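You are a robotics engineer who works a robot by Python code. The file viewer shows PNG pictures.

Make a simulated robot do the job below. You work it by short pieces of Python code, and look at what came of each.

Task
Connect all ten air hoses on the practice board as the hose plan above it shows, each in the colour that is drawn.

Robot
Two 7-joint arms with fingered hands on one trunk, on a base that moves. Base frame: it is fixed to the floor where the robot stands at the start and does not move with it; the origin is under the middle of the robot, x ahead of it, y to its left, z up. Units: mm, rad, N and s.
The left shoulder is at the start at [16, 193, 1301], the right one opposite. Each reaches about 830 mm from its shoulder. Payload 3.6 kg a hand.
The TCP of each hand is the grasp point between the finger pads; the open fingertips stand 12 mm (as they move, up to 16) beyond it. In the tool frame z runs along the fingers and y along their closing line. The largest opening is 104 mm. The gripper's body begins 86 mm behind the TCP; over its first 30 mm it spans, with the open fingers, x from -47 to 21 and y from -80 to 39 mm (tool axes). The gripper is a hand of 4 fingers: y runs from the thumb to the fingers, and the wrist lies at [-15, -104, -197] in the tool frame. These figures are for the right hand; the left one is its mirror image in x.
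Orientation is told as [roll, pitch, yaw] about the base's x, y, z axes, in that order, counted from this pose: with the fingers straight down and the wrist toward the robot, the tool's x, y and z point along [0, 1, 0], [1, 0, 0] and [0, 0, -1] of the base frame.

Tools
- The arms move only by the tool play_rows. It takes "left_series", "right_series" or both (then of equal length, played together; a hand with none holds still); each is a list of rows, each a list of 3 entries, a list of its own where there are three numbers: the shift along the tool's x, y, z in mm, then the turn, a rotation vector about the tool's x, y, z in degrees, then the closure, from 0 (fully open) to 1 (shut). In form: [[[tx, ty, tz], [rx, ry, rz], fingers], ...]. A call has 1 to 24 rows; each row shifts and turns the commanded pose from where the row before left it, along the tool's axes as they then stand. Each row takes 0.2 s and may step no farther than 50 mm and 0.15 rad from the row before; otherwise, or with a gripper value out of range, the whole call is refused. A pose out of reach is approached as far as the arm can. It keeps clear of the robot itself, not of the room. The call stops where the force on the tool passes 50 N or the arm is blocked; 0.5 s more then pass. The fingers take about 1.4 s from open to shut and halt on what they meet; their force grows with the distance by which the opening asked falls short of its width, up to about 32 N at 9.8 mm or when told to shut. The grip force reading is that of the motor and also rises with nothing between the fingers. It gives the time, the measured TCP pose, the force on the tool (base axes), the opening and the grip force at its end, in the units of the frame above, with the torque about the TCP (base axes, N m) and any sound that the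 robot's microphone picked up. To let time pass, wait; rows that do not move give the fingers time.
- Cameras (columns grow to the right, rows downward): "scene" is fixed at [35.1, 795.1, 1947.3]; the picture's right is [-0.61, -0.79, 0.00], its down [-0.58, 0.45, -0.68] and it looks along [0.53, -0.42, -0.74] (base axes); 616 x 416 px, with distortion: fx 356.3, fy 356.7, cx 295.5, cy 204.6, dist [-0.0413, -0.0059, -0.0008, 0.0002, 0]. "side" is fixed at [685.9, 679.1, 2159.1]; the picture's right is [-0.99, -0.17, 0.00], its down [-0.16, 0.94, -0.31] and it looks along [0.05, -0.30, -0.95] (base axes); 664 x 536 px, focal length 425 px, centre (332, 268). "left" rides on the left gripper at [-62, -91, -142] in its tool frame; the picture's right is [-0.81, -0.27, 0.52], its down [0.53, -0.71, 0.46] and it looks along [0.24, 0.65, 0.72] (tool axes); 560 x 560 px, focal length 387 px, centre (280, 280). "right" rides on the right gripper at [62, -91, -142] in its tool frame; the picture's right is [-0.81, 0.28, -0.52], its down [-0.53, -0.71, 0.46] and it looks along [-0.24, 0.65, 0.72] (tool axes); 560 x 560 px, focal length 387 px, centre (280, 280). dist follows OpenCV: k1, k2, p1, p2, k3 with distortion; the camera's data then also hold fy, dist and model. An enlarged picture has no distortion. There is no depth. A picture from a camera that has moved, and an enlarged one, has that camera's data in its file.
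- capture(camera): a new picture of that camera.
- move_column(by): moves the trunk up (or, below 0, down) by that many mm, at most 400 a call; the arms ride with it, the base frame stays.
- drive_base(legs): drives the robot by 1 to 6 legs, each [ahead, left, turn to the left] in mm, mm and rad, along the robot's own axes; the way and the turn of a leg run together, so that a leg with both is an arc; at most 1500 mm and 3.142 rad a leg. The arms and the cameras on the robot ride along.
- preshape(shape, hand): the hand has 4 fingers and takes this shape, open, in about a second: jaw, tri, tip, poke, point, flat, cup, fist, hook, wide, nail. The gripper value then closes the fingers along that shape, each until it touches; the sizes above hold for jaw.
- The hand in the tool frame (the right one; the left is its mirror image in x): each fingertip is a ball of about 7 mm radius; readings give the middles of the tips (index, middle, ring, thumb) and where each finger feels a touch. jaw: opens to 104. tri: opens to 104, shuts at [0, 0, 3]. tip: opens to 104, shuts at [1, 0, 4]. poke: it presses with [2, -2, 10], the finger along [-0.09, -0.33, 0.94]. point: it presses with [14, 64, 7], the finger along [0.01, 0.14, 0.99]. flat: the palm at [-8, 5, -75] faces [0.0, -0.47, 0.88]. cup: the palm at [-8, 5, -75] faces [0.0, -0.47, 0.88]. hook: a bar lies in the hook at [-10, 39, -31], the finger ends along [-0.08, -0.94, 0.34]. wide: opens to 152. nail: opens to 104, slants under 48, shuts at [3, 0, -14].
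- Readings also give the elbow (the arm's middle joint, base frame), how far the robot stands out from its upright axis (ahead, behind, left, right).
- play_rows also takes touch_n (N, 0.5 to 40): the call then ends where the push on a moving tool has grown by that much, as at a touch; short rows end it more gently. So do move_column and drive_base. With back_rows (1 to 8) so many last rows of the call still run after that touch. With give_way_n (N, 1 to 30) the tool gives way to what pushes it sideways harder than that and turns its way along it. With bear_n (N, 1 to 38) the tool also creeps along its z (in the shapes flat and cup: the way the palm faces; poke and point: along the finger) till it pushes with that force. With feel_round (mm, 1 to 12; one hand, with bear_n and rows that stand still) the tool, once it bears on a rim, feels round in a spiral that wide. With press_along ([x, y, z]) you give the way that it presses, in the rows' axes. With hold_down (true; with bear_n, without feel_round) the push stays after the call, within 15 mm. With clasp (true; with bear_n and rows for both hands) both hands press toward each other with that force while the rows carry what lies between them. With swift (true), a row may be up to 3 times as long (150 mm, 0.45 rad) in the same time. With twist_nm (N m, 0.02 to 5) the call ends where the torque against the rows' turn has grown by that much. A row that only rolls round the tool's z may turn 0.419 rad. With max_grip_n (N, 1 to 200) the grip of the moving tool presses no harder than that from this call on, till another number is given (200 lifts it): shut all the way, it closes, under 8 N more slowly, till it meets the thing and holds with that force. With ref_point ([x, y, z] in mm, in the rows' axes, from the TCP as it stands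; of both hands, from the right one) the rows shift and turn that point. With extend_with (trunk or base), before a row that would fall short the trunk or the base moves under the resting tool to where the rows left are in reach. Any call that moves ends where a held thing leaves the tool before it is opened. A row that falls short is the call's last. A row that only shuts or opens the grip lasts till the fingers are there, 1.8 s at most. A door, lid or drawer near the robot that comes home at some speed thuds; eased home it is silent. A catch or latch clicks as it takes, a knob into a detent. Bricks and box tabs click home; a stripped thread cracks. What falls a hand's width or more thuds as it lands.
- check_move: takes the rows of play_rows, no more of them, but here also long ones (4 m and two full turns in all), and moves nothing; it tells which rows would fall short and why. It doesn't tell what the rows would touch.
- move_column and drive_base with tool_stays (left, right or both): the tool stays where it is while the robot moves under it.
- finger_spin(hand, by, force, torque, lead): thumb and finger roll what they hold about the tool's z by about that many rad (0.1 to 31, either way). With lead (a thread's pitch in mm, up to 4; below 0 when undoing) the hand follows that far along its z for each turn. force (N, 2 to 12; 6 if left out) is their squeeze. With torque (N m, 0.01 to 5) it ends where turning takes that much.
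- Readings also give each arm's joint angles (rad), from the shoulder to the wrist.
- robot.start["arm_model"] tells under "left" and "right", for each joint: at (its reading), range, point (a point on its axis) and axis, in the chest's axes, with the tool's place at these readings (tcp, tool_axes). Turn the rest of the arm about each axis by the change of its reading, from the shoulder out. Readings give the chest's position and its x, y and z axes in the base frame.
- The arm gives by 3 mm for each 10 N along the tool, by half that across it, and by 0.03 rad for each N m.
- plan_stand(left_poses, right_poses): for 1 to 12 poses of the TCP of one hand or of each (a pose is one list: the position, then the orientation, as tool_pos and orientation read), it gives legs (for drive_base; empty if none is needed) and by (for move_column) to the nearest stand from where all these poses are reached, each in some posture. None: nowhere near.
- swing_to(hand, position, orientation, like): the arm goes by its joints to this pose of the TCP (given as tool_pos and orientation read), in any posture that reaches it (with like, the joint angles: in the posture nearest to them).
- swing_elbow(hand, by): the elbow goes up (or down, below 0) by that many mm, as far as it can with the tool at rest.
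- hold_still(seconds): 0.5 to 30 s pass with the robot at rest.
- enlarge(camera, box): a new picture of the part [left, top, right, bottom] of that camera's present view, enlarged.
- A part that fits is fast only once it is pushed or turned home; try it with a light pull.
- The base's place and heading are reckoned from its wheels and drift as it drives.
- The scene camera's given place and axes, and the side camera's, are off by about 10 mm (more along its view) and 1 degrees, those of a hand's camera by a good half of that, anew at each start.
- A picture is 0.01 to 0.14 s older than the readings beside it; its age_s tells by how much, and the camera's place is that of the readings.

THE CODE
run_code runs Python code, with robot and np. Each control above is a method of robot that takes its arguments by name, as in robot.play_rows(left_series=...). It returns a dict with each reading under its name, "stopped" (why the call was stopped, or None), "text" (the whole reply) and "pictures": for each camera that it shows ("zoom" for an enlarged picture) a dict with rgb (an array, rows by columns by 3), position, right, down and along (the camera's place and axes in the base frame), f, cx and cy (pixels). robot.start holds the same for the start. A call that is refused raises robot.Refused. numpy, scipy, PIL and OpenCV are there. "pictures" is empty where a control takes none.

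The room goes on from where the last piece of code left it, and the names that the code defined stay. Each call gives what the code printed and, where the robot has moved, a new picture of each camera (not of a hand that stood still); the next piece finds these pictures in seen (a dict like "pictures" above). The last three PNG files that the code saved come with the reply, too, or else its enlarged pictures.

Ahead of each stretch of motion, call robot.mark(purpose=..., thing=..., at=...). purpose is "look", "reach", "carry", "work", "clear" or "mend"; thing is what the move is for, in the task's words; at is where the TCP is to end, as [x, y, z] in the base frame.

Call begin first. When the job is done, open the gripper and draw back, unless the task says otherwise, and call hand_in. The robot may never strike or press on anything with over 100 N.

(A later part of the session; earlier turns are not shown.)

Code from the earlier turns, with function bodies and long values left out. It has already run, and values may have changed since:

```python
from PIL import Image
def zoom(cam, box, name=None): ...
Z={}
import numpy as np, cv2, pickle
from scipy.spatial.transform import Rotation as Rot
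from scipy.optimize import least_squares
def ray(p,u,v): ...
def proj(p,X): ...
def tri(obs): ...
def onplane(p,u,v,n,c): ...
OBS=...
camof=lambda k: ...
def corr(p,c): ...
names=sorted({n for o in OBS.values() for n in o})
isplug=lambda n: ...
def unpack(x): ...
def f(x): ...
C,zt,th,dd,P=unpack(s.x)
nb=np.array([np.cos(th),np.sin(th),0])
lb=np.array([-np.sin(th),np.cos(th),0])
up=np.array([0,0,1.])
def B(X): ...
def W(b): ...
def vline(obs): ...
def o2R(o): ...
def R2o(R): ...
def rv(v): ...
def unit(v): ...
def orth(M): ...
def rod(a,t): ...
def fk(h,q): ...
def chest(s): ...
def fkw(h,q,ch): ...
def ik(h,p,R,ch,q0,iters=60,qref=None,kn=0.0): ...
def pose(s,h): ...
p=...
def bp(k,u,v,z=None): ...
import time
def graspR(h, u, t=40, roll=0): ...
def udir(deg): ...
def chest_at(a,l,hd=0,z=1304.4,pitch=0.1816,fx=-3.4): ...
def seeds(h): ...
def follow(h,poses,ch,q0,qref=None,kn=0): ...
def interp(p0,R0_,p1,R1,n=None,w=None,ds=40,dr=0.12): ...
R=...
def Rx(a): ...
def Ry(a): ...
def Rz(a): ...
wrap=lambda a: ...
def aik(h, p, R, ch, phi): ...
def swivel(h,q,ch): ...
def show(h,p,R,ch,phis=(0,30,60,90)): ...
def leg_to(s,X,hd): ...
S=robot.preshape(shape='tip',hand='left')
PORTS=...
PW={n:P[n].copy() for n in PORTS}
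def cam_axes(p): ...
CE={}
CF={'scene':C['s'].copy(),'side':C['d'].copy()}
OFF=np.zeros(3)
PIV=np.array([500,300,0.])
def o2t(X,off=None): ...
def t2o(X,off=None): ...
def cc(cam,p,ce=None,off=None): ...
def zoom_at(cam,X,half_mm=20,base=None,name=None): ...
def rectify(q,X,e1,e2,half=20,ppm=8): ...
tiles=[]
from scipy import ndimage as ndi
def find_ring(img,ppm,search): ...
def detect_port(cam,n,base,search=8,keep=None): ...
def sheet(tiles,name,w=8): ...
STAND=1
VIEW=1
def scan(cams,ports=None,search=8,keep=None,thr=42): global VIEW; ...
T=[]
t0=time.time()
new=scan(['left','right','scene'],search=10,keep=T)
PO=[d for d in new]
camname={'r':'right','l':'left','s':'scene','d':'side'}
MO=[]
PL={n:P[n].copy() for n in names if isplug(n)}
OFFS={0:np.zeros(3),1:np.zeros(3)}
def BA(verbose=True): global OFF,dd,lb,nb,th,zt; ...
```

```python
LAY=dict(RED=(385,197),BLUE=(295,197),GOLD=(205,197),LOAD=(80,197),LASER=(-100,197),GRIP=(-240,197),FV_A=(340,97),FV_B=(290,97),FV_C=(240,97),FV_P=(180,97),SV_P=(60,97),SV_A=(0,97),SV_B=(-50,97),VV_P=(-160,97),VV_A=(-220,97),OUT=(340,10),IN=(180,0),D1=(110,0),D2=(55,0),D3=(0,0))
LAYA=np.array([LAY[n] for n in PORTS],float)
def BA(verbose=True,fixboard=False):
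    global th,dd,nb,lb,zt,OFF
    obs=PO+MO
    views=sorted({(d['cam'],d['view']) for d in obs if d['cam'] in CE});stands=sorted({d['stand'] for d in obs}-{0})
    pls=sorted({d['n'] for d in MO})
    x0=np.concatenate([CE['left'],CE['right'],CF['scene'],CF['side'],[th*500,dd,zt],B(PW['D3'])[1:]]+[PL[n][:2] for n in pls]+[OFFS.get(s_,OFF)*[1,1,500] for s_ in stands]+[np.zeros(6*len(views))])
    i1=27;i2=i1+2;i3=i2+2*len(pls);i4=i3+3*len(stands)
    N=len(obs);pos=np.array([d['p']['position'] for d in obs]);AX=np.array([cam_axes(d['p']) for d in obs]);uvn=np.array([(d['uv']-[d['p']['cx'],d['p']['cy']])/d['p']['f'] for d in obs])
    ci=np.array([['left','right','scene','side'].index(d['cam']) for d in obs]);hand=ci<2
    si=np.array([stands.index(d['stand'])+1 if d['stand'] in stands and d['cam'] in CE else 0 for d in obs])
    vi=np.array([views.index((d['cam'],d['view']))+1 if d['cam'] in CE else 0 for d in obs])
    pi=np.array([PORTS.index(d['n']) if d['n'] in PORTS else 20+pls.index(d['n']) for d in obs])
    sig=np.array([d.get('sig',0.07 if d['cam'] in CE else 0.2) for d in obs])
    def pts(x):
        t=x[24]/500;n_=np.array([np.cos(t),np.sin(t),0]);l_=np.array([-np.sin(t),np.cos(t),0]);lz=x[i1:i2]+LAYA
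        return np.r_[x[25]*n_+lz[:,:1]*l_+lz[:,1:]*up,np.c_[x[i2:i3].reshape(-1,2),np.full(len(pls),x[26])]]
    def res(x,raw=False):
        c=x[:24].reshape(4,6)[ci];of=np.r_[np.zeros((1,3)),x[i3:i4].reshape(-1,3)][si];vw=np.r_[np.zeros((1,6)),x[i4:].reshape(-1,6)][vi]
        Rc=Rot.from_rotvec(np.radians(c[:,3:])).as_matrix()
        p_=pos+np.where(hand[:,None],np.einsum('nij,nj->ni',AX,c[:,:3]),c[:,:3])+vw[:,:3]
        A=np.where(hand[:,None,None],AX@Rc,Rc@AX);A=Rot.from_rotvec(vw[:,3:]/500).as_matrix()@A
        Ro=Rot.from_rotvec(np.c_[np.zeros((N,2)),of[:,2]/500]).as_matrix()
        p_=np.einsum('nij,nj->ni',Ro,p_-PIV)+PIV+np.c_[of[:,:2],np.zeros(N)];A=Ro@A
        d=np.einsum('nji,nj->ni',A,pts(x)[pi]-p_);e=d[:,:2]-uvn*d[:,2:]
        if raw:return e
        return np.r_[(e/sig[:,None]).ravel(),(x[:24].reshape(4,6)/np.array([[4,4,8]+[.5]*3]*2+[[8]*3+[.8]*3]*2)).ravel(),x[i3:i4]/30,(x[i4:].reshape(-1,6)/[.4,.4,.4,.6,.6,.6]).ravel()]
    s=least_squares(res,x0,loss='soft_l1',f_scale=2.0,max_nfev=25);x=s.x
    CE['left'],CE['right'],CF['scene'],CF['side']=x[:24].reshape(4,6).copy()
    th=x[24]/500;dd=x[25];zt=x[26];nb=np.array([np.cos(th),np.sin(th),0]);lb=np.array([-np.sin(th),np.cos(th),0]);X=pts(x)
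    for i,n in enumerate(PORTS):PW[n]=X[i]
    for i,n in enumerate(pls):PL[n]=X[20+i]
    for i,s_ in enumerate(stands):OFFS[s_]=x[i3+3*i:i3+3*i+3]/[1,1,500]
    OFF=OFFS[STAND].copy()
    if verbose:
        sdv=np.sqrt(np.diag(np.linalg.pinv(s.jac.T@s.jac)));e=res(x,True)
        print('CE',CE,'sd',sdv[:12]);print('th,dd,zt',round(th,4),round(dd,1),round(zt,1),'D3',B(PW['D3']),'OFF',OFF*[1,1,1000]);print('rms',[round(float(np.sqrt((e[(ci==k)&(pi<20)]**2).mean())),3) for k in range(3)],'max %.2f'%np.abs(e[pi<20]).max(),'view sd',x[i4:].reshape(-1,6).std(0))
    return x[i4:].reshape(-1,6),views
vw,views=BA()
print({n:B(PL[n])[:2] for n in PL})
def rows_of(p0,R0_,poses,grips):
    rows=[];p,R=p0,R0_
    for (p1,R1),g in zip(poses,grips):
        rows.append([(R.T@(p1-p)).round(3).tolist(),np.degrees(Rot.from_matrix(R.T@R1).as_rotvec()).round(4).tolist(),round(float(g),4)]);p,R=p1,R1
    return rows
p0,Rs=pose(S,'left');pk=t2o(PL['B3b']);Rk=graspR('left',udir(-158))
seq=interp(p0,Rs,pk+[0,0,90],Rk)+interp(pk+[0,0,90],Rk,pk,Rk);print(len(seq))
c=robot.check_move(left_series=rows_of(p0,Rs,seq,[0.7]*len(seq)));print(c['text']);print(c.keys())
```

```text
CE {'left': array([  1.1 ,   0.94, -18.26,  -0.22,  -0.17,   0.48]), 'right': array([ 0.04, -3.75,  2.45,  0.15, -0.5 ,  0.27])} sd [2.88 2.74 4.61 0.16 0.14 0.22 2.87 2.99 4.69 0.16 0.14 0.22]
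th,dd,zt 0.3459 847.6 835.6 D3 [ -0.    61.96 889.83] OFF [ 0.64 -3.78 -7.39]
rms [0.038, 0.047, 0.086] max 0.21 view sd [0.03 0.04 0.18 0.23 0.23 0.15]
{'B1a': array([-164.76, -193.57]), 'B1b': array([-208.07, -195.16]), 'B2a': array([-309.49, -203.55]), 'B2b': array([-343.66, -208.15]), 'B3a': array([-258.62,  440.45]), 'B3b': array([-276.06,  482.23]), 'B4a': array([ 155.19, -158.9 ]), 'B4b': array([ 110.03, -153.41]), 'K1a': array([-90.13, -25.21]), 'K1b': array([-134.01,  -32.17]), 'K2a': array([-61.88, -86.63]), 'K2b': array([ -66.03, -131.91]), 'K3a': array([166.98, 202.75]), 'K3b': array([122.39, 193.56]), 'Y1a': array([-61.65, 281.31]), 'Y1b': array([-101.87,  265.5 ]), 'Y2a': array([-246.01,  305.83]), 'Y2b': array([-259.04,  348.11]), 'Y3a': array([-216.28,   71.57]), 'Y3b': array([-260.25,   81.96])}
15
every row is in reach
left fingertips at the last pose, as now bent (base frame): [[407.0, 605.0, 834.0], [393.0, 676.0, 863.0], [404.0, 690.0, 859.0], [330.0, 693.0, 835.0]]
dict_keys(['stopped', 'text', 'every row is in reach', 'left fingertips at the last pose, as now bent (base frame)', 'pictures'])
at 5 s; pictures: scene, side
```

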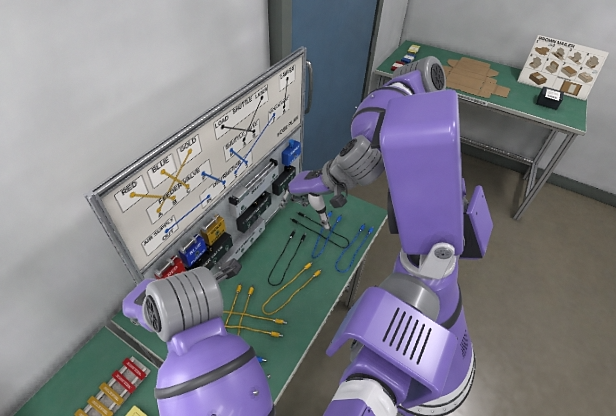

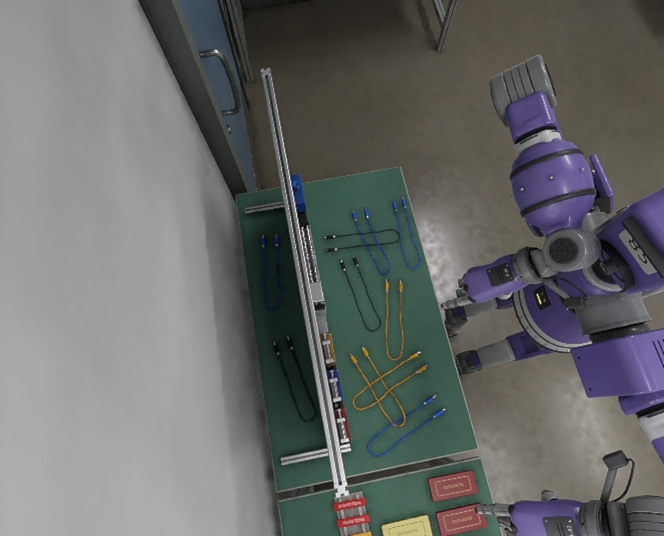

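```python
lib4=r'''
def tpose(h,s=None):
    p,R=pose(s or S,h);return o2t(p),Rz(OFF[2])@R
def path(p0,R0_,wps,ds=44,dr=0.13,blend=0.8,ease=True,nmin=1):
    # wps: list of (p,R); smooth, eased samples
    Ps=[np.array(p0,float)];Qs=[Rot.from_matrix(R0_).as_quat()];Ss=[0.]
    p,R=np.array(p0,float),R0_
    for p1,R1 in wps:
        p1=np.array(p1,float);w=Rot.from_matrix(R1@R.T).as_rotvec();c=max(np.linalg.norm(p1-p)/ds,np.linalg.norm(w)/dr,1e-3);n=max(2,int(c*20))
        for k in range(1,n+1):
            Ps.append(p+(p1-p)*k/n);qq=Rot.from_matrix(rv(w*k/n)@R).as_quat();Qs.append(qq if qq@Qs[-1]>0 else -qq);Ss.append(Ss[-1]+c/n)
        p,R=p1,R1
    Ss=np.array(Ss);L=Ss[-1];g=np.linspace(0,L,max(40,int(L*20)));D=np.c_[np.array(Ps),np.array(Qs)]
    D=np.stack([np.interp(g,Ss,D[:,i]) for i in range(7)],1)
    if blend>0 and len(wps)>1:
        sg=blend*0.5/(g[1]-g[0]);m=min(int(4*sg)+1,len(g)-1)
        E=np.r_[2*D[0]-D[m:0:-1],D,2*D[-1]-D[-2:-m-2:-1]];D=ndi.gaussian_filter1d(E,sg,axis=0,mode='nearest')[m:m+len(g)];D[-1]=np.r_[Ps[-1],Qs[-1]]
    n=max(nmin,int(np.ceil(L+(1.2 if ease and L>0.6 else 0))))
    w=np.ones(n)
    if ease and n>=3:w[0]=0.5;w[-1]=0.35
    u=np.cumsum(w)/w.sum()*L
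    D=np.stack([np.interp(u,g,D[:,i]) for i in range(7)],1)
    return [(d[:3],Rot.from_quat(d[3:]).as_matrix()) for d in D]
GR={'left':0.0,'right':0.0}
def brief(h,s=None):
    s=s or S;p,R=tpose(h,s);F=np.array(s[h+'_contact_force']);Ft=Rz(OFF[2])@F
    print(h,'t',s['time_s'],'tcp',B(p),'F(a,l,z)',np.array([Ft@nb,Ft@lb,Ft[2]]),'w',s[h+'_grip_width'],'gf',s[h+'_gripper_force'],'tips',s[h+'_fingertips'][0],s[h+'_fingertips'][3],'q',np.array(s[h+'_joint angles']),'el',B(o2t(s[h+'_elbow'])).round(),'stopped:',s['stopped'])
    extra=[l for l in s['text'].split('\n') if not any(l.startswith(k) for k in('time_s','left_tool','right_tool','left_ori','right_ori','left_cont','right_cont','left_mom','right_mom','left_grip','right_grip','left_shape','right_shape','left_fingert','right_fingert','left_joint','right_joint','left_elbow','right_elbow','trunk travel','robot x','stands out','chest'))]
    if extra:print('   |',' | '.join(extra))
def mkrows(h,wps,grip=None,gspan=(0,1),**kw):
    p0,R0_=tpose(h);seq=path(p0,R0_,wps,**kw);g0=GR[h];g1=g0 if grip is None else grip
    f=np.clip((np.arange(1,len(seq)+1)/len(seq)-gspan[0])/(gspan[1]-gspan[0]),0,1)
    return rows_of(p0,R0_,seq,g0+(g1-g0)*f),seq
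def check(h,rows):
    if len(rows)>24:
        p,R=np.zeros(3),np.eye(3);seq=[]
        for r_ in rows:p=p+R@np.array(r_[0]);R=R@rv(np.radians(r_[1]));seq.append((p,R))
        idx=np.unique(np.linspace(0,len(rows)-1,24).round().astype(int));rows=rows_of(np.zeros(3),np.eye(3),[seq[i] for i in idx],[rows[i][2] for i in idx])
    c=robot.check_move(**{h+'_series':rows});return 'every row is in reach' in c['text'],c['text']
def play(h,rows,**kw):
    global S
    nc=int(np.ceil(len(rows)/24));m=int(np.ceil(len(rows)/nc))
    for i in range(0,len(rows),m):
        S=robot.play_rows(**{h+'_series':rows[i:i+m]},**kw);GR[h]=rows[i:i+m][-1][2]
        if S['stopped']:break
    return S
def go(h,wps,grip=None,gspan=(0,1),opts={},chk=True,quiet=False,**kw):
    rows,seq=mkrows(h,wps,grip,gspan,**kw)
    if chk:
        ok,t=check(h,rows)
        if not ok:print('NOT RUN:',t);raise RuntimeError('check failed')
    play(h,rows,**opts)
    if not quiet:
        brief(h);p,R=tpose(h);print('   rows',len(rows),'err',(p-wps[-1][0]).round(1),np.degrees(Rot.from_matrix(R@wps[-1][1].T).as_rotvec()).round(2))
    return S
def mark(purpose,thing,at):robot.mark(purpose=purpose,thing=thing,at=[float(round(x)) for x in t2o(at)])
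'''
exec(lib4)
Rk=graspR('left',udir(-158));pk=PL['B3b'].copy()
mark('reach','blue air hose plug',pk)
go('left',[(pk+[0,0,100],Rk)],grip=0.73)
print(S['text'])
```

```text
left t 7.7 tcp [-277.67  477.98  934.5 ] F(a,l,z) [-0.5   0.08 -0.4 ] w 31.6 gf 1.6 tips [0.2, 20.9, 3.9] [-0.3, -22.8, 3.3] q [ 0.48  0.81 -0.34  1.51  1.77 -1.68 -0.71] el [-474.  660. 1097.] stopped: None
   | left joints allow a turn about the tool's z of: [1.92, -4.014]
   rows 12 err [-0.1 -4.5 -1.1] [-0.34  0.3  -0.25]
time_s: 7.7
left_tool_pos: [370.9, 645.7, 934.5]
left_orientation: [-0.706, -0.001, -0.838]
left_contact_force: [-0.5, -0.1, -0.4]
left_moment: [0.03, 0.01, -0.03]
left_grip_width: 31.6
left_gripper_force: 1.6
left_shape: tip
left_fingertips: [[0.2, 20.9, 3.9], [8.5, -4.7, -46.7], [24.9, -7.1, -55.2], [-0.3, -22.8, 3.3]]
left_joint angles: [0.476, 0.815, -0.344, 1.513, 1.766, -1.684, -0.709]
left_elbow: [123.9, 748.9, 1096.7]
right_tool_pos: [439.3, 430.5, 1322.4]
right_orientation: [0.002, -0.001, 0.359]
right_contact_force: [0.3, 1.0, 0.0]
right_moment: [-0.04, 0.01, -0.01]
right_grip_width: 104.1
right_gripper_force: 0.2
right_shape: tip
right_fingertips: [[-0.9, 57.7, 2.2], [-8.9, -4.3, -47.7], [-24.3, -7.9, -55.1], [-0.3, -59.8, 1.7]]
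right_joint angles: [2.74, 0.433, -1.642, 2.169, -1.278, 1.461, -1.431]
right_elbow: [445.1, 110.1, 1544.1]
left joints allow a turn about the tool's z of: [1.92, -4.014]
trunk travel left (down, up): [-522.0, 14.0]
robot x, y, heading: [164.5, 325.5, 0.357]
stands out: [441.0, 260.0, 496.0, 355.0]
chest position: [167.4, 322.8, 1302.0]
chest axes: [[0.92, 0.3459, -0.1843], [-0.352, 0.936, 0.0], [0.1725, 0.0649, 0.9829]]
at 8 s; pictures: scene, left, side
```

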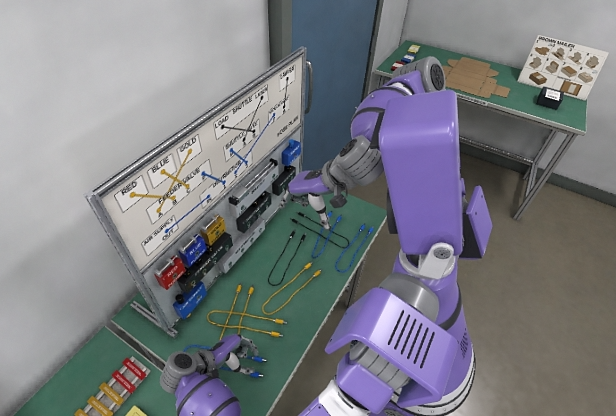

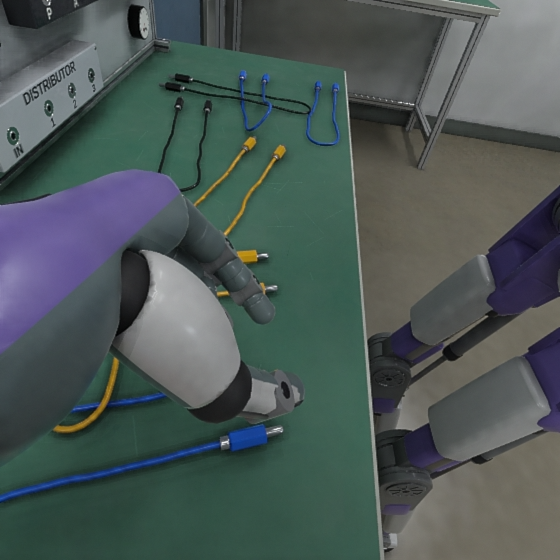

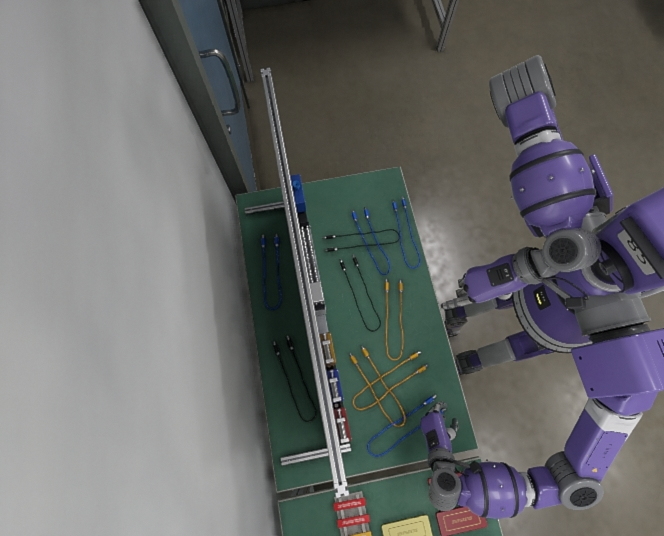

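```python
T=[];new=scan(['left'],ports=['IN','D1','D2','D3'],search=10,keep=T);PO+=new
for d in new:print(d['cam'],d['n'],round(d['sc']),round(d['sd'],2),B(d['X'])-B(PW[d['n']]))
sheet(T,'a.png')
Z['p1']=zoom('left',[205,390,305,490],'b.png')
Z['p2']=zoom('left',[160,55,350,245],'c.png')
vw,views=BA()
```

```text
CE {'left': array([  1.1 ,   0.94, -18.26,  -0.22,  -0.17,   0.48]), 'right': array([ 0.04, -3.75,  2.45,  0.15, -0.5 ,  0.27])} sd [2.88 2.74 4.61 0.16 0.14 0.22 2.87 2.99 4.69 0.16 0.14 0.22]
th,dd,zt 0.3459 847.6 835.6 D3 [  0.    61.96 889.83] OFF [ 0.64 -3.78 -7.39]
rms [0.038, 0.047, 0.086] max 0.21 view sd [0.03 0.04 0.18 0.23 0.23 0.15]
at 8 s; pictures: a.png, b.png, c.png
```

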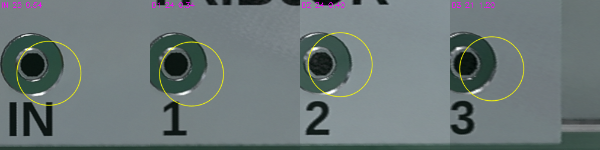

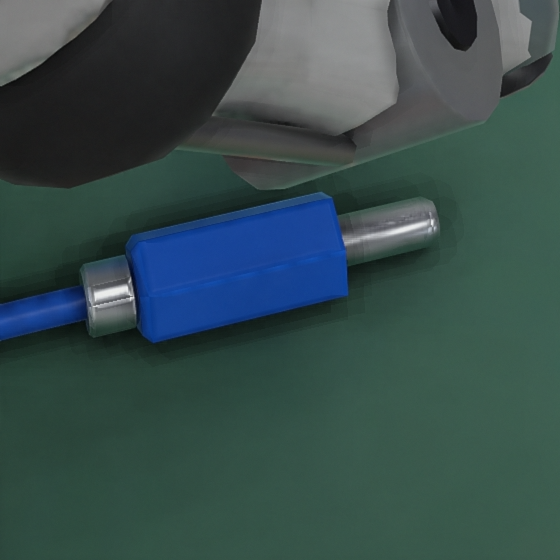

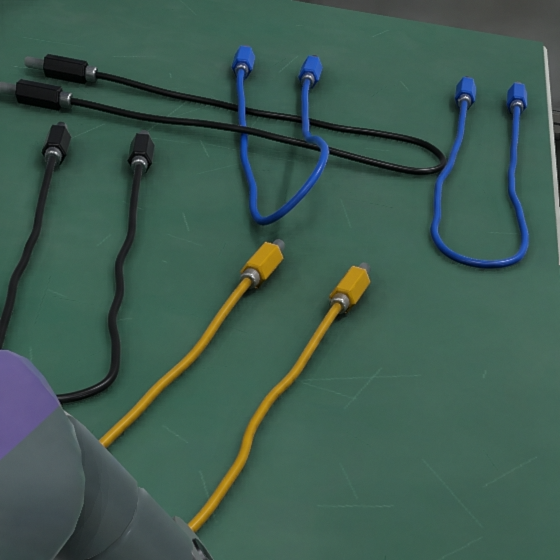

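```python
T=[];new=scan(['left'],ports=['IN','D1','D2','D3'],search=24,keep=T)
for d in new:d['sig']=0.15;print(d['cam'],d['n'],round(d['sc']),round(d['sd'],2),B(d['X'])-B(PW[d['n']]))
PO+=new
def addm(cam,z,pts,sig=0.6):
    meta={a:b for a,b in z.items() if a!='rgb'}
    for n,uv in pts.items():MO.append(dict(cam=cam,n=n,p=meta,uv=np.array(uv,float),stand=STAND,view=VIEW,sig=sig))
addm('left',Z['p2'],dict(K2b=(66,68),K2a=(39,95),K1a=(57,141),K1b=(141,150),B1a=(244,59),B1b=(312,69),B2a=(466,90),B2b=(517,95),Y3a=(264,261),Y3b=(352,285)))
addm('left',Z['p1'],dict(B3b=(237,269)),0.3)
vw,views=BA()
print(B(PL['B3b']))
sheet(T,'a.png')
```

```text
left IN 83 0.05 [-0.   11.95  2.85]
left D1 83 0.05 [ 0.   13.78  3.  ]
left D2 83 0.05 [-0.   15.24  3.13]
left D3 83 0.05 [ 0.   16.74  3.19]
CE {'left': array([  3.53,  -0.39, -13.05,  -0.27,  -0.2 ,   0.46]), 'right': array([ 0.04, -3.72,  8.61,  0.2 , -0.54,  0.2 ])} sd [1.12 2.46 1.25 0.06 0.08 0.11 2.31 1.68 1.09 0.09 0.08 0.11]
th,dd,zt 0.3469 850.7 830.6 D3 [ -0.    59.3  885.35] OFF [-0.34 -4.95 -8.16]
rms [0.038, 0.054, 0.086] max 0.21 view sd [0.03 0.03 0.16 0.22 0.28 0.28]
[-275.77  480.59  830.59]
at 8 s; pictures: a.png
```

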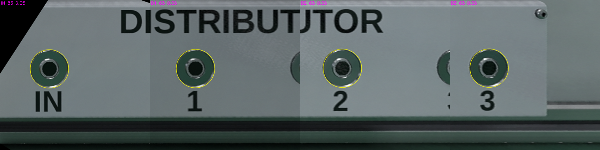

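```python
q=cc('left',Z['p1'])
def plug_frame(u,roll=0):
    u=unit(u);s_=unit(np.cross(up,u));v=np.cross(u,s_);return np.stack([u,s_,v],1)@Rx(roll)
def hexv(L,AF):
    r=AF/np.sqrt(3);a=np.radians(60*np.arange(6));ring=np.c_[np.zeros(6),r*np.cos(a),r*np.sin(a)]
    return np.r_[ring+[L/2,0,0],ring-[L/2,0,0]]
def ff(x):
    c=np.array([x[0],x[1],zt]);F=plug_frame(udir(x[2]),x[7]);V=c+hexv(x[3],x[4])@F.T
    pts=np.array([V[1],V[2],V[3],V[7],V[8],V[9],c+F[:,0]*(x[3]/2+x[5]),c-F[:,0]*(x[3]/2+x[6])])
    return (proj(q,pts)-np.array([(332,193),(342,258),(346,297),(131,236),(146,298),(154,342),(436,217),(86,300)])).ravel()
s=least_squares(ff,[*PL['B3b'][:2],-158,26,11,12,6,0]);print(s.x,s.fun)
print('px/mm',q['f']/((PL['B3b']-q['position'])@q['along']))
```

```text
[ 377.57  647.05 -158.91   23.82   12.18   13.42    6.42    0.07] [-1.75  1.79  2.09 -5.25 -0.79  1.7   4.71  2.06  0.7   0.24 -4.19  2.91 -0.07 -0.29 -0.73 -3.18]
px/mm 8.274095133371322
at 8 s; pictures: none, as the robot has not moved
```

```python
lib5=r'''
def cyl(x0,x1,r0,r1=None,n=16):
    a=np.linspace(0,2*np.pi,n,endpoint=False);r1=r0 if r1 is None else r1
    return np.r_[np.c_[np.full(n,x0),r0*np.cos(a),r0*np.sin(a)],np.c_[np.full(n,x1),r1*np.cos(a),r1*np.sin(a)]]
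PARTS={'body':hexv(24,12),'stem':np.r_[cyl(12,24,3),cyl(25,25,2.2)[:16]],'collar':cyl(-18,-12,4.5),'hose':cyl(-26,-18,2.3)}
def colmask(rgb,col):
    f=rgb.astype(np.float32);r,g,b=f[...,0],f[...,1],f[...,2];s=r+g+b+15
    if col=='B':return np.clip(((b-g)/s-0.04)/0.12,0,1)*np.clip(((b-r)/s-0.25)/0.12,0,1)
    if col=='Y':return np.clip(((r-b)/s-0.1)/0.2,0,1)
    return np.clip((42-g)/18,0,1)*np.clip((0.075-(g-r)/s)/0.05,0,1)
def sil(q,c,F,parts=('body','stem','collar'),step=0.8):
    H={};
    for k,V in PARTS.items():
        uv=proj(q,c+V@F.T).astype(np.float32);idx=cv2.convexHull(uv,returnPoints=False).ravel();H[k]=(uv[idx],V[idx])
    ppm=q['f']/((c-q['position'])@q['along']);out=[]
    for k in parts:
        uv,V=H[k];cen=uv.mean(0)
        for i in range(len(uv)):
            j=(i+1)%len(uv);d=uv[j]-uv[i];L=np.linalg.norm(d)
            if L<1e-3:continue
            n=np.array([d[1],-d[0]])/L;n=n if n@(uv[i]-cen)>0 else -n
            m=max(1,int(round(L/ppm/step)))
            if L/ppm<0.3:continue
            for t in (np.arange(m)+0.5)/m:
                p=uv[i]+d*t
                if any(cv2.pointPolygonTest(H[o][0],(float(p[0]),float(p[1])),True)>-0.5*ppm for o in H if o!=k):continue
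                out.append((V[i]+(V[j]-V[i])*t,n,k))
    return out,ppm,H
def fit_plug(qs,c0,F0,col,sd=(5,5,5,0.5,0.3,0.3),ranges=(3,2,1.2,0.8,0.6),occ=None,parts=('body','stem','collar'),cprior=None):
    # sd: priors along plug-frame x,y,z (mm) and about x,y,z (rad)
    x=np.zeros(6);sd=np.array(sd,float)
    def po(x):return c0+F0@x[:3],F0@rv([0,x[4],x[5]])@Rx(x[3])
    ims=[]
    for q in qs:
        ppm=q['f']/((c0-q['position'])@q['along']);sg=max(0.8,0.15*ppm)
        ims.append((cv2.GaussianBlur(np.sqrt(q['rgb'].astype(np.float32)),(0,0),sg),cv2.GaussianBlur(colmask(q['rgb'],col),(0,0),sg)))
    for rg in ranges:
        c,F=po(x);data=[]
        for iq,(q,(f,m)) in enumerate(zip(qs,ims)):
            sm,ppm,_=sil(q,c,F,parts);V=np.array([s[0] for s in sm]);N=np.array([s[1] for s in sm]);body=np.array([s[2]=='body' for s in sm])
            uv=proj(q,c+V@F.T);tt=np.linspace(-rg,rg,int(2*rg/0.08)+1);G=uv[:,None,:]+N[:,None,:]*tt[None,:,None]*ppm-0.5
            pr=np.stack([ndi.map_coordinates(f[...,i],[G[...,1],G[...,0]],order=1,mode='nearest') for i in range(3)],-1)
            pm=ndi.map_coordinates(m,[G[...,1],G[...,0]],order=1,mode='nearest')
            g=np.linalg.norm(np.gradient(pr,tt,axis=1),axis=-1);gm=-np.gradient(pm,tt,axis=1)
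            gb=g*np.clip(ndi.maximum_filter1d(gm,7,axis=1),0,1)
            sc=np.where(body[:,None],gb,g)*np.exp(-0.5*(tt/(rg*0.9))**2)
            k=sc.argmax(1);best=sc.max(1);ok=(k>0)&(k<len(tt)-1)&(best>1.0)
            h_,w_=m.shape;ok&=(uv[:,0]>2)&(uv[:,1]>2)&(uv[:,0]<w_-2)&(uv[:,1]<h_-2)
            if occ is not None and occ[iq] is not None:ok&=~occ[iq](uv)
            data.append((q,V[ok],N[ok],uv[ok]+N[ok]*tt[k[ok],None]*ppm,ppm,len(ok)))
        def res(x):
            c,F=po(x);r=[(((proj(q,c+V@F.T)-T)*N).sum(1))/ppm/0.25 for q,V,N,T,ppm,_ in data]
            r=np.concatenate(r);r=np.sign(r)*np.sqrt(np.log1p((r/(rg*0.8))**2))*(rg*0.8)
            return np.r_[r,x/sd,[] if cprior is None else cprior(c,F)]
        s=least_squares(res,x,x_scale=[1,1,1,.1,.1,.1]);x=s.x
    c,F=po(x);n=sum(len(d[1]) for d in data);r=s.fun[:n]
    return c,F,dict(inl=int((np.abs(r)<0.6).sum()),n=sum(d[5] for d in data),data=data,x=x)
def draw_plug(q,c,F,info=None,iq=0,half=32,size=400,txt=''):
    uvc=proj(q,c+F[:,0]*3);ppm=q['f']/((c-q['position'])@q['along']);k=size/(2*half*ppm)
    M=np.float32([[k,0,size/2-k*uvc[0]],[0,k,size/2-k*uvc[1]]]);M2=M.copy();M2[:,2]+=0.5*k-0.5
    im=cv2.warpAffine(q['rgb'],M2,(size,size),flags=cv2.INTER_LINEAR);im=(255*(im/255.)**0.7).astype(np.uint8)
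    _,_,H=sil(q,c,F)
    for kk in('body','stem','collar'):
        cv2.polylines(im,[((H[kk][0]*k+M[:,2]-0.5)*16).astype(np.int32)],True,(255,0,255),1,cv2.LINE_AA,4)
    cv2.putText(im,txt,(3,14),0,0.45,(255,255,255))
    return im
def coarse(q,c0,F0,col,rad=12,angs=(0,),keepz=True):
    # slide the body outline over the colour mask
    m=colmask(q['rgb'],col);ppm=q['f']/((c0-q['position'])@q['along']);k=min(1,3/ppm);m=cv2.resize(m,None,fx=k,fy=k,interpolation=cv2.INTER_AREA);best=(-9,)
    for a in angs:
        F=Rz(np.radians(a))@F0;uv0=proj(q,c0);uv=(proj(q,c0+PARTS['body']@F.T)-uv0)*k;n=int(20*ppm*k)
        Tm=np.zeros((2*n+1,2*n+1),np.uint8);cv2.fillConvexPoly(Tm,cv2.convexHull(((uv+n)*16).astype(np.int32)),1,8,4)
        D=cv2.dilate(Tm,np.ones((int(3*ppm*k)|1,)*2,np.uint8))-Tm;K=Tm/Tm.sum()-0.7*D/D.sum()
        sc=cv2.filter2D(m,-1,K.astype(np.float32),borderType=cv2.BORDER_CONSTANT);yy,xx=np.mgrid[:sc.shape[0],:sc.shape[1]]
        sc[np.hypot(xx-uv0[0]*k,yy-uv0[1]*k)>rad*ppm*k]=-9;iy,ix=np.unravel_index(sc.argmax(),sc.shape)
        if sc[iy,ix]>best[0]:best=(sc[iy,ix],(ix+.5)/k,(iy+.5)/k,F)
    c=onplane(q,best[1],best[2],up,c0[2]) if keepz else onplane(q,best[1],best[2],q['along'],c0@q['along'])
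    return c,best[3],best[0]
def hdg(F):u=F[:,0];return np.degrees(np.arctan2(u@lb,u@nb))
def find_table(cams,c0,deg,col,rad=12,angs=range(-15,16,5),tiles=None,free=False):
    qs=[cc(cam,zoom_at(cam,c0,30+rad)) for cam in cams]
    c,F,sc=coarse(qs[0],np.array([c0[0],c0[1],c0[2] if free else zt]),plug_frame(udir(deg)),col,rad,angs)
    c,F,info=fit_plug(qs,c,F,col,sd=(5,5,3,0.3,0.1,0.3) if free else (5,5,0.02,0.1,0.002,0.3),ranges=(2,1.2,0.8,0.6))
    print('plug',B(c),'hdg %.1f pitch %.1f roll %.0f'%(hdg(F),np.degrees(np.arcsin(F[2,0])),np.degrees(info['x'][3])),'score %.2f inl %d/%d'%(sc,info['inl'],info['n']))
    if tiles is not None:tiles+=[draw_plug(q,c,F,txt=cam) for q,cam in zip(qs,cams)]
    return c,F
'''
exec(lib5)
T=[];c,F=find_table(['left'],PL['B3b'],-159,'B',tiles=T)
for n,dg in(('Y2a',-159),('K1a',-80)):find_table(['left'],PL[n],dg,n[0],tiles=T)
sheet(T,'a.png')
```

```text
plug [-275.88  480.49  830.59] hdg -158.5 pitch -0.0 roll -6 score 0.90 inl 106/127
plug [-245.52  304.49  830.59] hdg -170.8 pitch -0.0 roll 2 score 0.61 inl 30/128
plug [-90.91 -22.36 830.59] hdg -81.2 pitch 0.0 roll -4 score 0.27 inl 18/65
at 8 s; pictures: a.png
```

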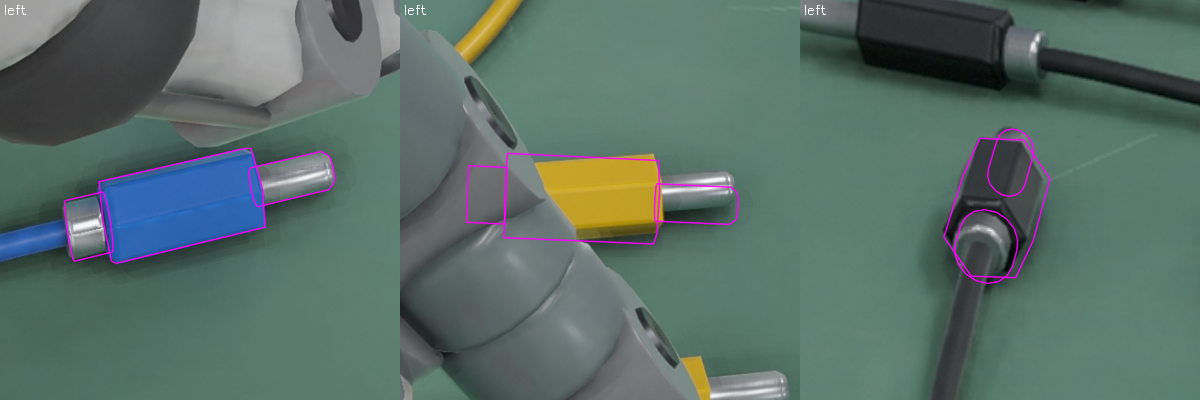

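```python
PIN=np.array([0,-0.7,3.7])
def pick_pose(h,c,F,t=40,back=2,dz=1.5,roll=0):
    u=unit(F[:,0]*[1,1,0]);R=graspR(h,u,t,roll);return c-back*F[:,0]+up*dz-R@PIN,R
pg,Rg=pick_pose('left',c,F)
go('left',[(pg+up*9,Rg)],grip=0.77)
Z['p3']=zoom('left',[220,280,360,420],'a.png')
Z['p4']=zoom('scene',[205,320,295,390],'b.png')
```

```text
left t 9.2 tcp [-269.23  488.35  846.3 ] F(a,l,z) [ 0.4  -0.36 -0.1 ] w 22.7 gf 0.1 tips [-0.3, 18.5, 3.8] [0.5, -19.7, 2.7] q [ 0.54  0.68 -0.43  1.15  1.64 -1.65 -0.99] el [-453.  628. 1073.] stopped: None
   | left joints allow a turn about the tool's z of: [0.698, -3.84]
   rows 4 err [-0.2  7.3  2.4] [ 0.08 -0.09  0.34]
at 9 s; pictures: scene, left, side, a.png, b.png
```

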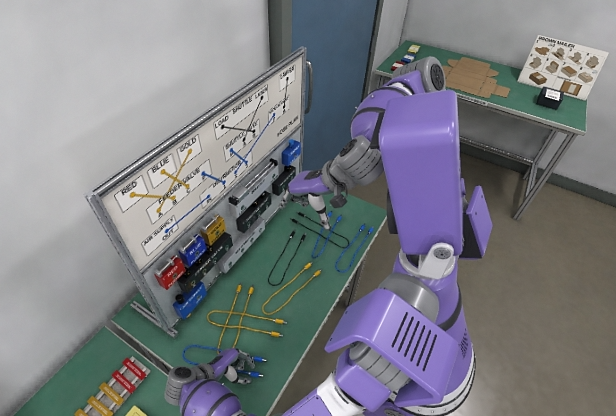

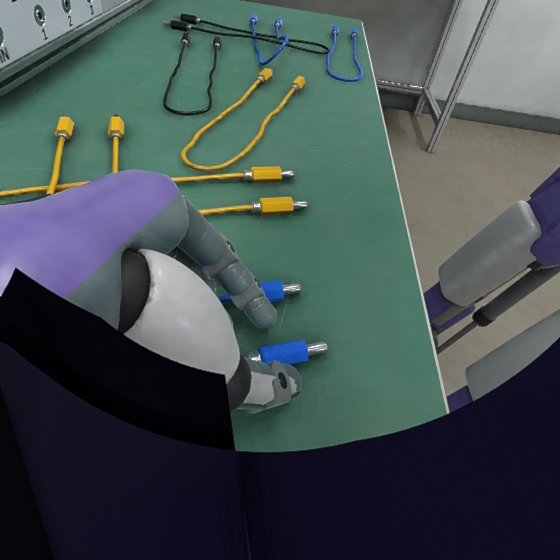

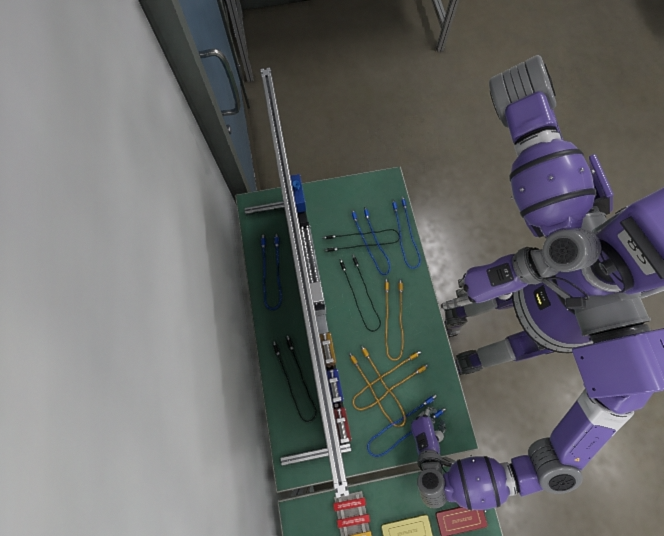

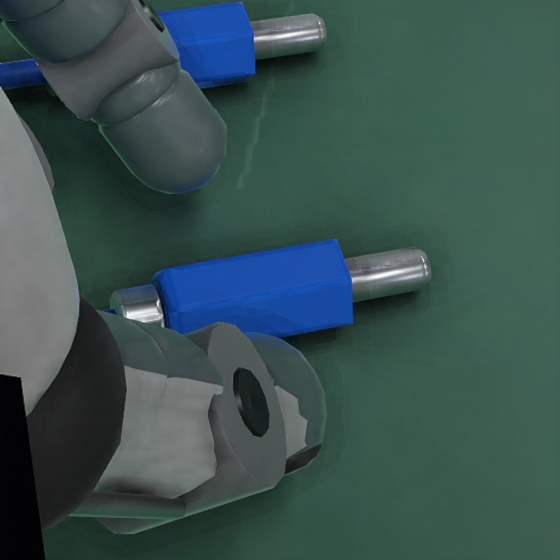

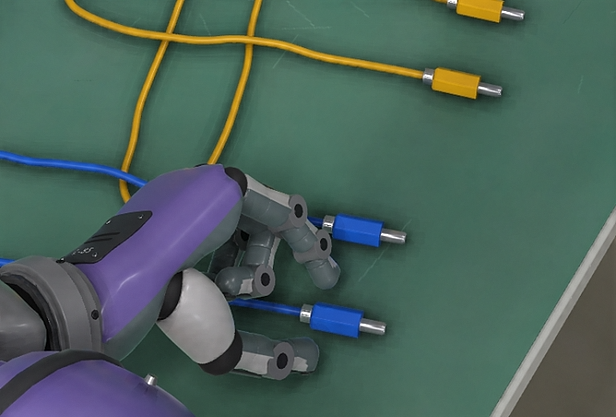

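```python
cp=robot.capture(camera='left');print(cp['text'],cp.keys())
pc=cp['pictures']['left'];pl=S['pictures']['left']
print(pc['position'],pl['position'],pc['along'],pl['along'])
p,R=pose(S,'left');print(R.T@(pl['position']-p),R.T@(pc['position']-p))
print(S['text'])
print(open('now.json').read()[:1500])
```

```text
taken dict_keys(['stopped', 'text', 'taken', 'pictures'])
Traceback (most recent call last):
  File "code29", line 3, in <module>
    pc=cp['pictures']['left'];pl=S['pictures']['left']
                                 ~~~~~~~~~~~~~^^^^^^^^
KeyError: 'left'
at 9 s; pictures: none, as the robot has not moved
```

```python
pc=cp['pictures']['left'];pl=seen['left']
print(pc['position'],pl['position'],pc['along'],pl['along'],Z['p3']['position'])
p,R=pose(S,'left');print(R.T@(pl['position']-p),R.T@(pc['position']-p))
print(S['text'])
T=[];c2,F2=find_table(['left'],c,hdg(F),'B',tiles=T);sheet(T,'a.png')
```

```text
[350.4 757.6 995.3] [350.4 757.6 995.3] [ 0.23 -0.66 -0.71] [ 0.23 -0.66 -0.71] [350.4 757.6 995.3]
[ -61.54  -90.34 -142.74] [ -61.54  -90.34 -142.74]
time_s: 9.2
left_tool_pos: [378.2, 660.9, 846.3]
left_orientation: [-0.696, 0.0, -0.835]
left_contact_force: [0.5, -0.2, -0.1]
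left_moment: [0.0, 0.01, -0.01]
left_grip_width: 22.7
left_gripper_force: 0.1
left_shape: tip
left_fingertips: [[-0.3, 18.5, 3.8], [8.5, -4.7, -46.7], [24.9, -7.1, -55.2], [0.5, -19.7, 2.7]]
left_joint angles: [0.541, 0.684, -0.429, 1.152, 1.642, -1.651, -0.988]
left_elbow: [157.3, 728.3, 1073.2]
right_tool_pos: [439.2, 430.5, 1322.4]
right_orientation: [0.002, 0.001, 0.359]
right_contact_force: [0.2, -0.5, -1.1]
right_moment: [0.01, 0.01, -0.01]
right_grip_width: 104.1
right_gripper_force: 0.0
right_shape: tip
right_fingertips: [[-0.9, 57.7, 2.2], [-8.9, -4.3, -47.7], [-24.3, -7.9, -55.1], [-0.3, -59.8, 1.7]]
right_joint angles: [2.74, 0.433, -1.642, 2.169, -1.278, 1.461, -1.431]
right_elbow: [445.1, 110.1, 1544.1]
left joints allow a turn about the tool's z of: [0.698, -3.84]
trunk travel left (down, up): [-522.0, 14.0]
robot x, y, heading: [164.5, 325.5, 0.357]
stands out: [453.0, 260.0, 480.0, 355.0]
chest position: [167.3, 322.9, 1302.0]
chest axes: [[0.92, 0.3459, -0.1843], [-0.352, 0.936, 0.0], [0.1725, 0.0649, 0.9829]]
plug [-275.61  481.76  830.59] hdg -158.0 pitch -0.0 roll 2 score 0.79 inl 73/121
at 9 s; pictures: a.png
```

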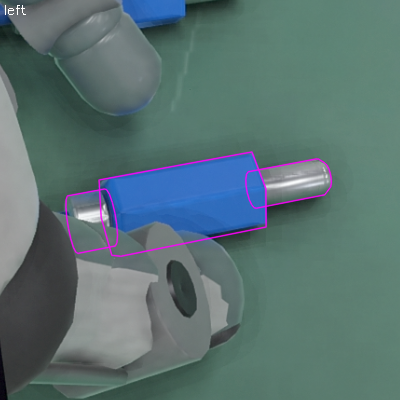

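```python
c,F=c2,F2
pg,Rg=pick_pose('left',c,F)
print(B(pg))
go('left',[(pg+up*6,Rg),(pg-up*4,Rg)],ds=4,ease=False,opts=dict(touch_n=2.0))
Z['p3']=zoom('left',[220,280,360,420],'a.png')
```

```text
[-271.29  482.75  834.93]
left t 11.0 tcp [-271.32  479.85  831.9 ] F(a,l,z) [ 0.25 -0.2   0.7 ] w 23.1 gf 0.0 tips [-0.3, 18.5, 3.8] [0.5, -19.7, 2.7] q [ 0.54  0.66 -0.44  1.12  1.62 -1.63 -1.01] el [-453.  617. 1069.] stopped: stopped in row 5 (left hand): the force on the tool changed by as much as was asked; the commanded pose now lies on the row's line, as far along as the tool got
   | left_touch: [-, -, -, [5.2, -22.5, 11.9]] | left joints allow a turn about the tool's z of: [0.698, -3.665] | stopped in row 5 (left hand): the force on the tool changed by as much as was asked; the commanded pose now lies on the row's line, as far along as the tool got
   rows 5 err [ 1.  -2.7  1. ] [ 0.08 -0.09 -0.21]
at 11 s; pictures: scene, left, side, a.png
```

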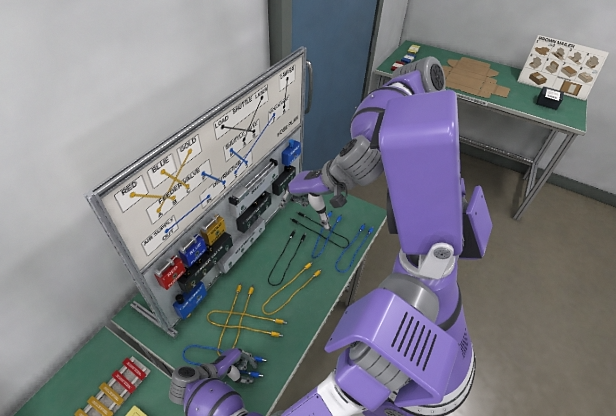

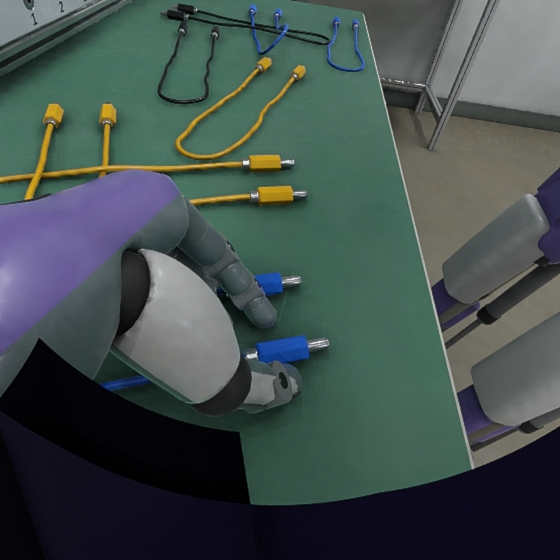

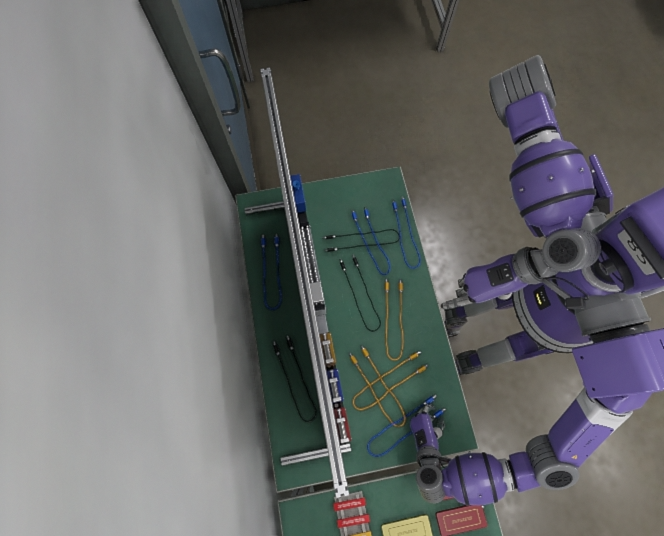

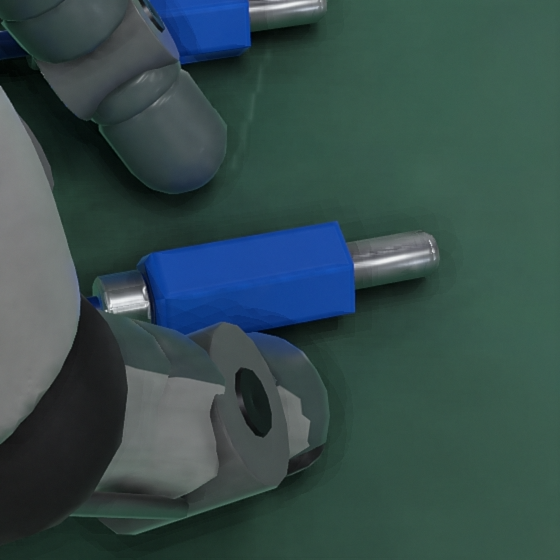

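```python
p,R=tpose('left');q=cc('left',Z['p3'])
im=Z['p3']['rgb'].copy()
for tp,r_ in((S['left_fingertips'][0],7),(S['left_fingertips'][3],8),([5.2,-22.5,11.9],0.5)):
    X=p+R@np.array(tp);uv=proj(q,X);ppm=q['f']/((X-q['position'])@q['along']);print(uv,ppm)
    cv2.circle(im,tuple(int(v) for v in uv),int(r_*ppm),(255,255,0),1,cv2.LINE_AA)
Image.fromarray(im).save('a.png')
T=[];c3,F3=find_table(['left'],c,hdg(F),'B',tiles=T)
c4,F4=find_table(['left'],c,hdg(F),'B',tiles=T,free=True)
c4,F4=find_table(['scene'],c,hdg(F),'B',tiles=T)
c4,F4=find_table(['left'],PL['Y2a'],-159,'Y',tiles=T);print(B(PL['Y2a']))
c4,F4=find_table(['left'],PL['Y2b'],-159,'Y',tiles=T);print(B(PL['Y2b']))
sheet(T,'b.png',3)
```

```text
[190.26 152.73] 7.539942989691873
[264.36 407.62] 8.593404933996885
[278.62 466.4 ] 8.315132314038294
plug [-276.11  482.19  830.59] hdg -157.9 pitch -0.0 roll 3 score 0.83 inl 75/122
plug [-277.03  477.4   824.1 ] hdg -157.7 pitch -0.7 roll 1 score 0.83 inl 94/122
plug [-276.77  480.56  830.59] hdg -158.3 pitch -0.0 roll -8 score 0.89 inl 119/128
plug [-245.5   306.54  830.59] hdg -160.5 pitch -0.0 roll 21 score 0.89 inl 92/125
[-245.88  303.24  830.59]
plug [-258.62  349.52  830.59] hdg -159.9 pitch -0.0 roll 15 score 0.89 inl 100/119
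[-258.89  345.66  830.59]
at 11 s; pictures: a.png, b.png
```

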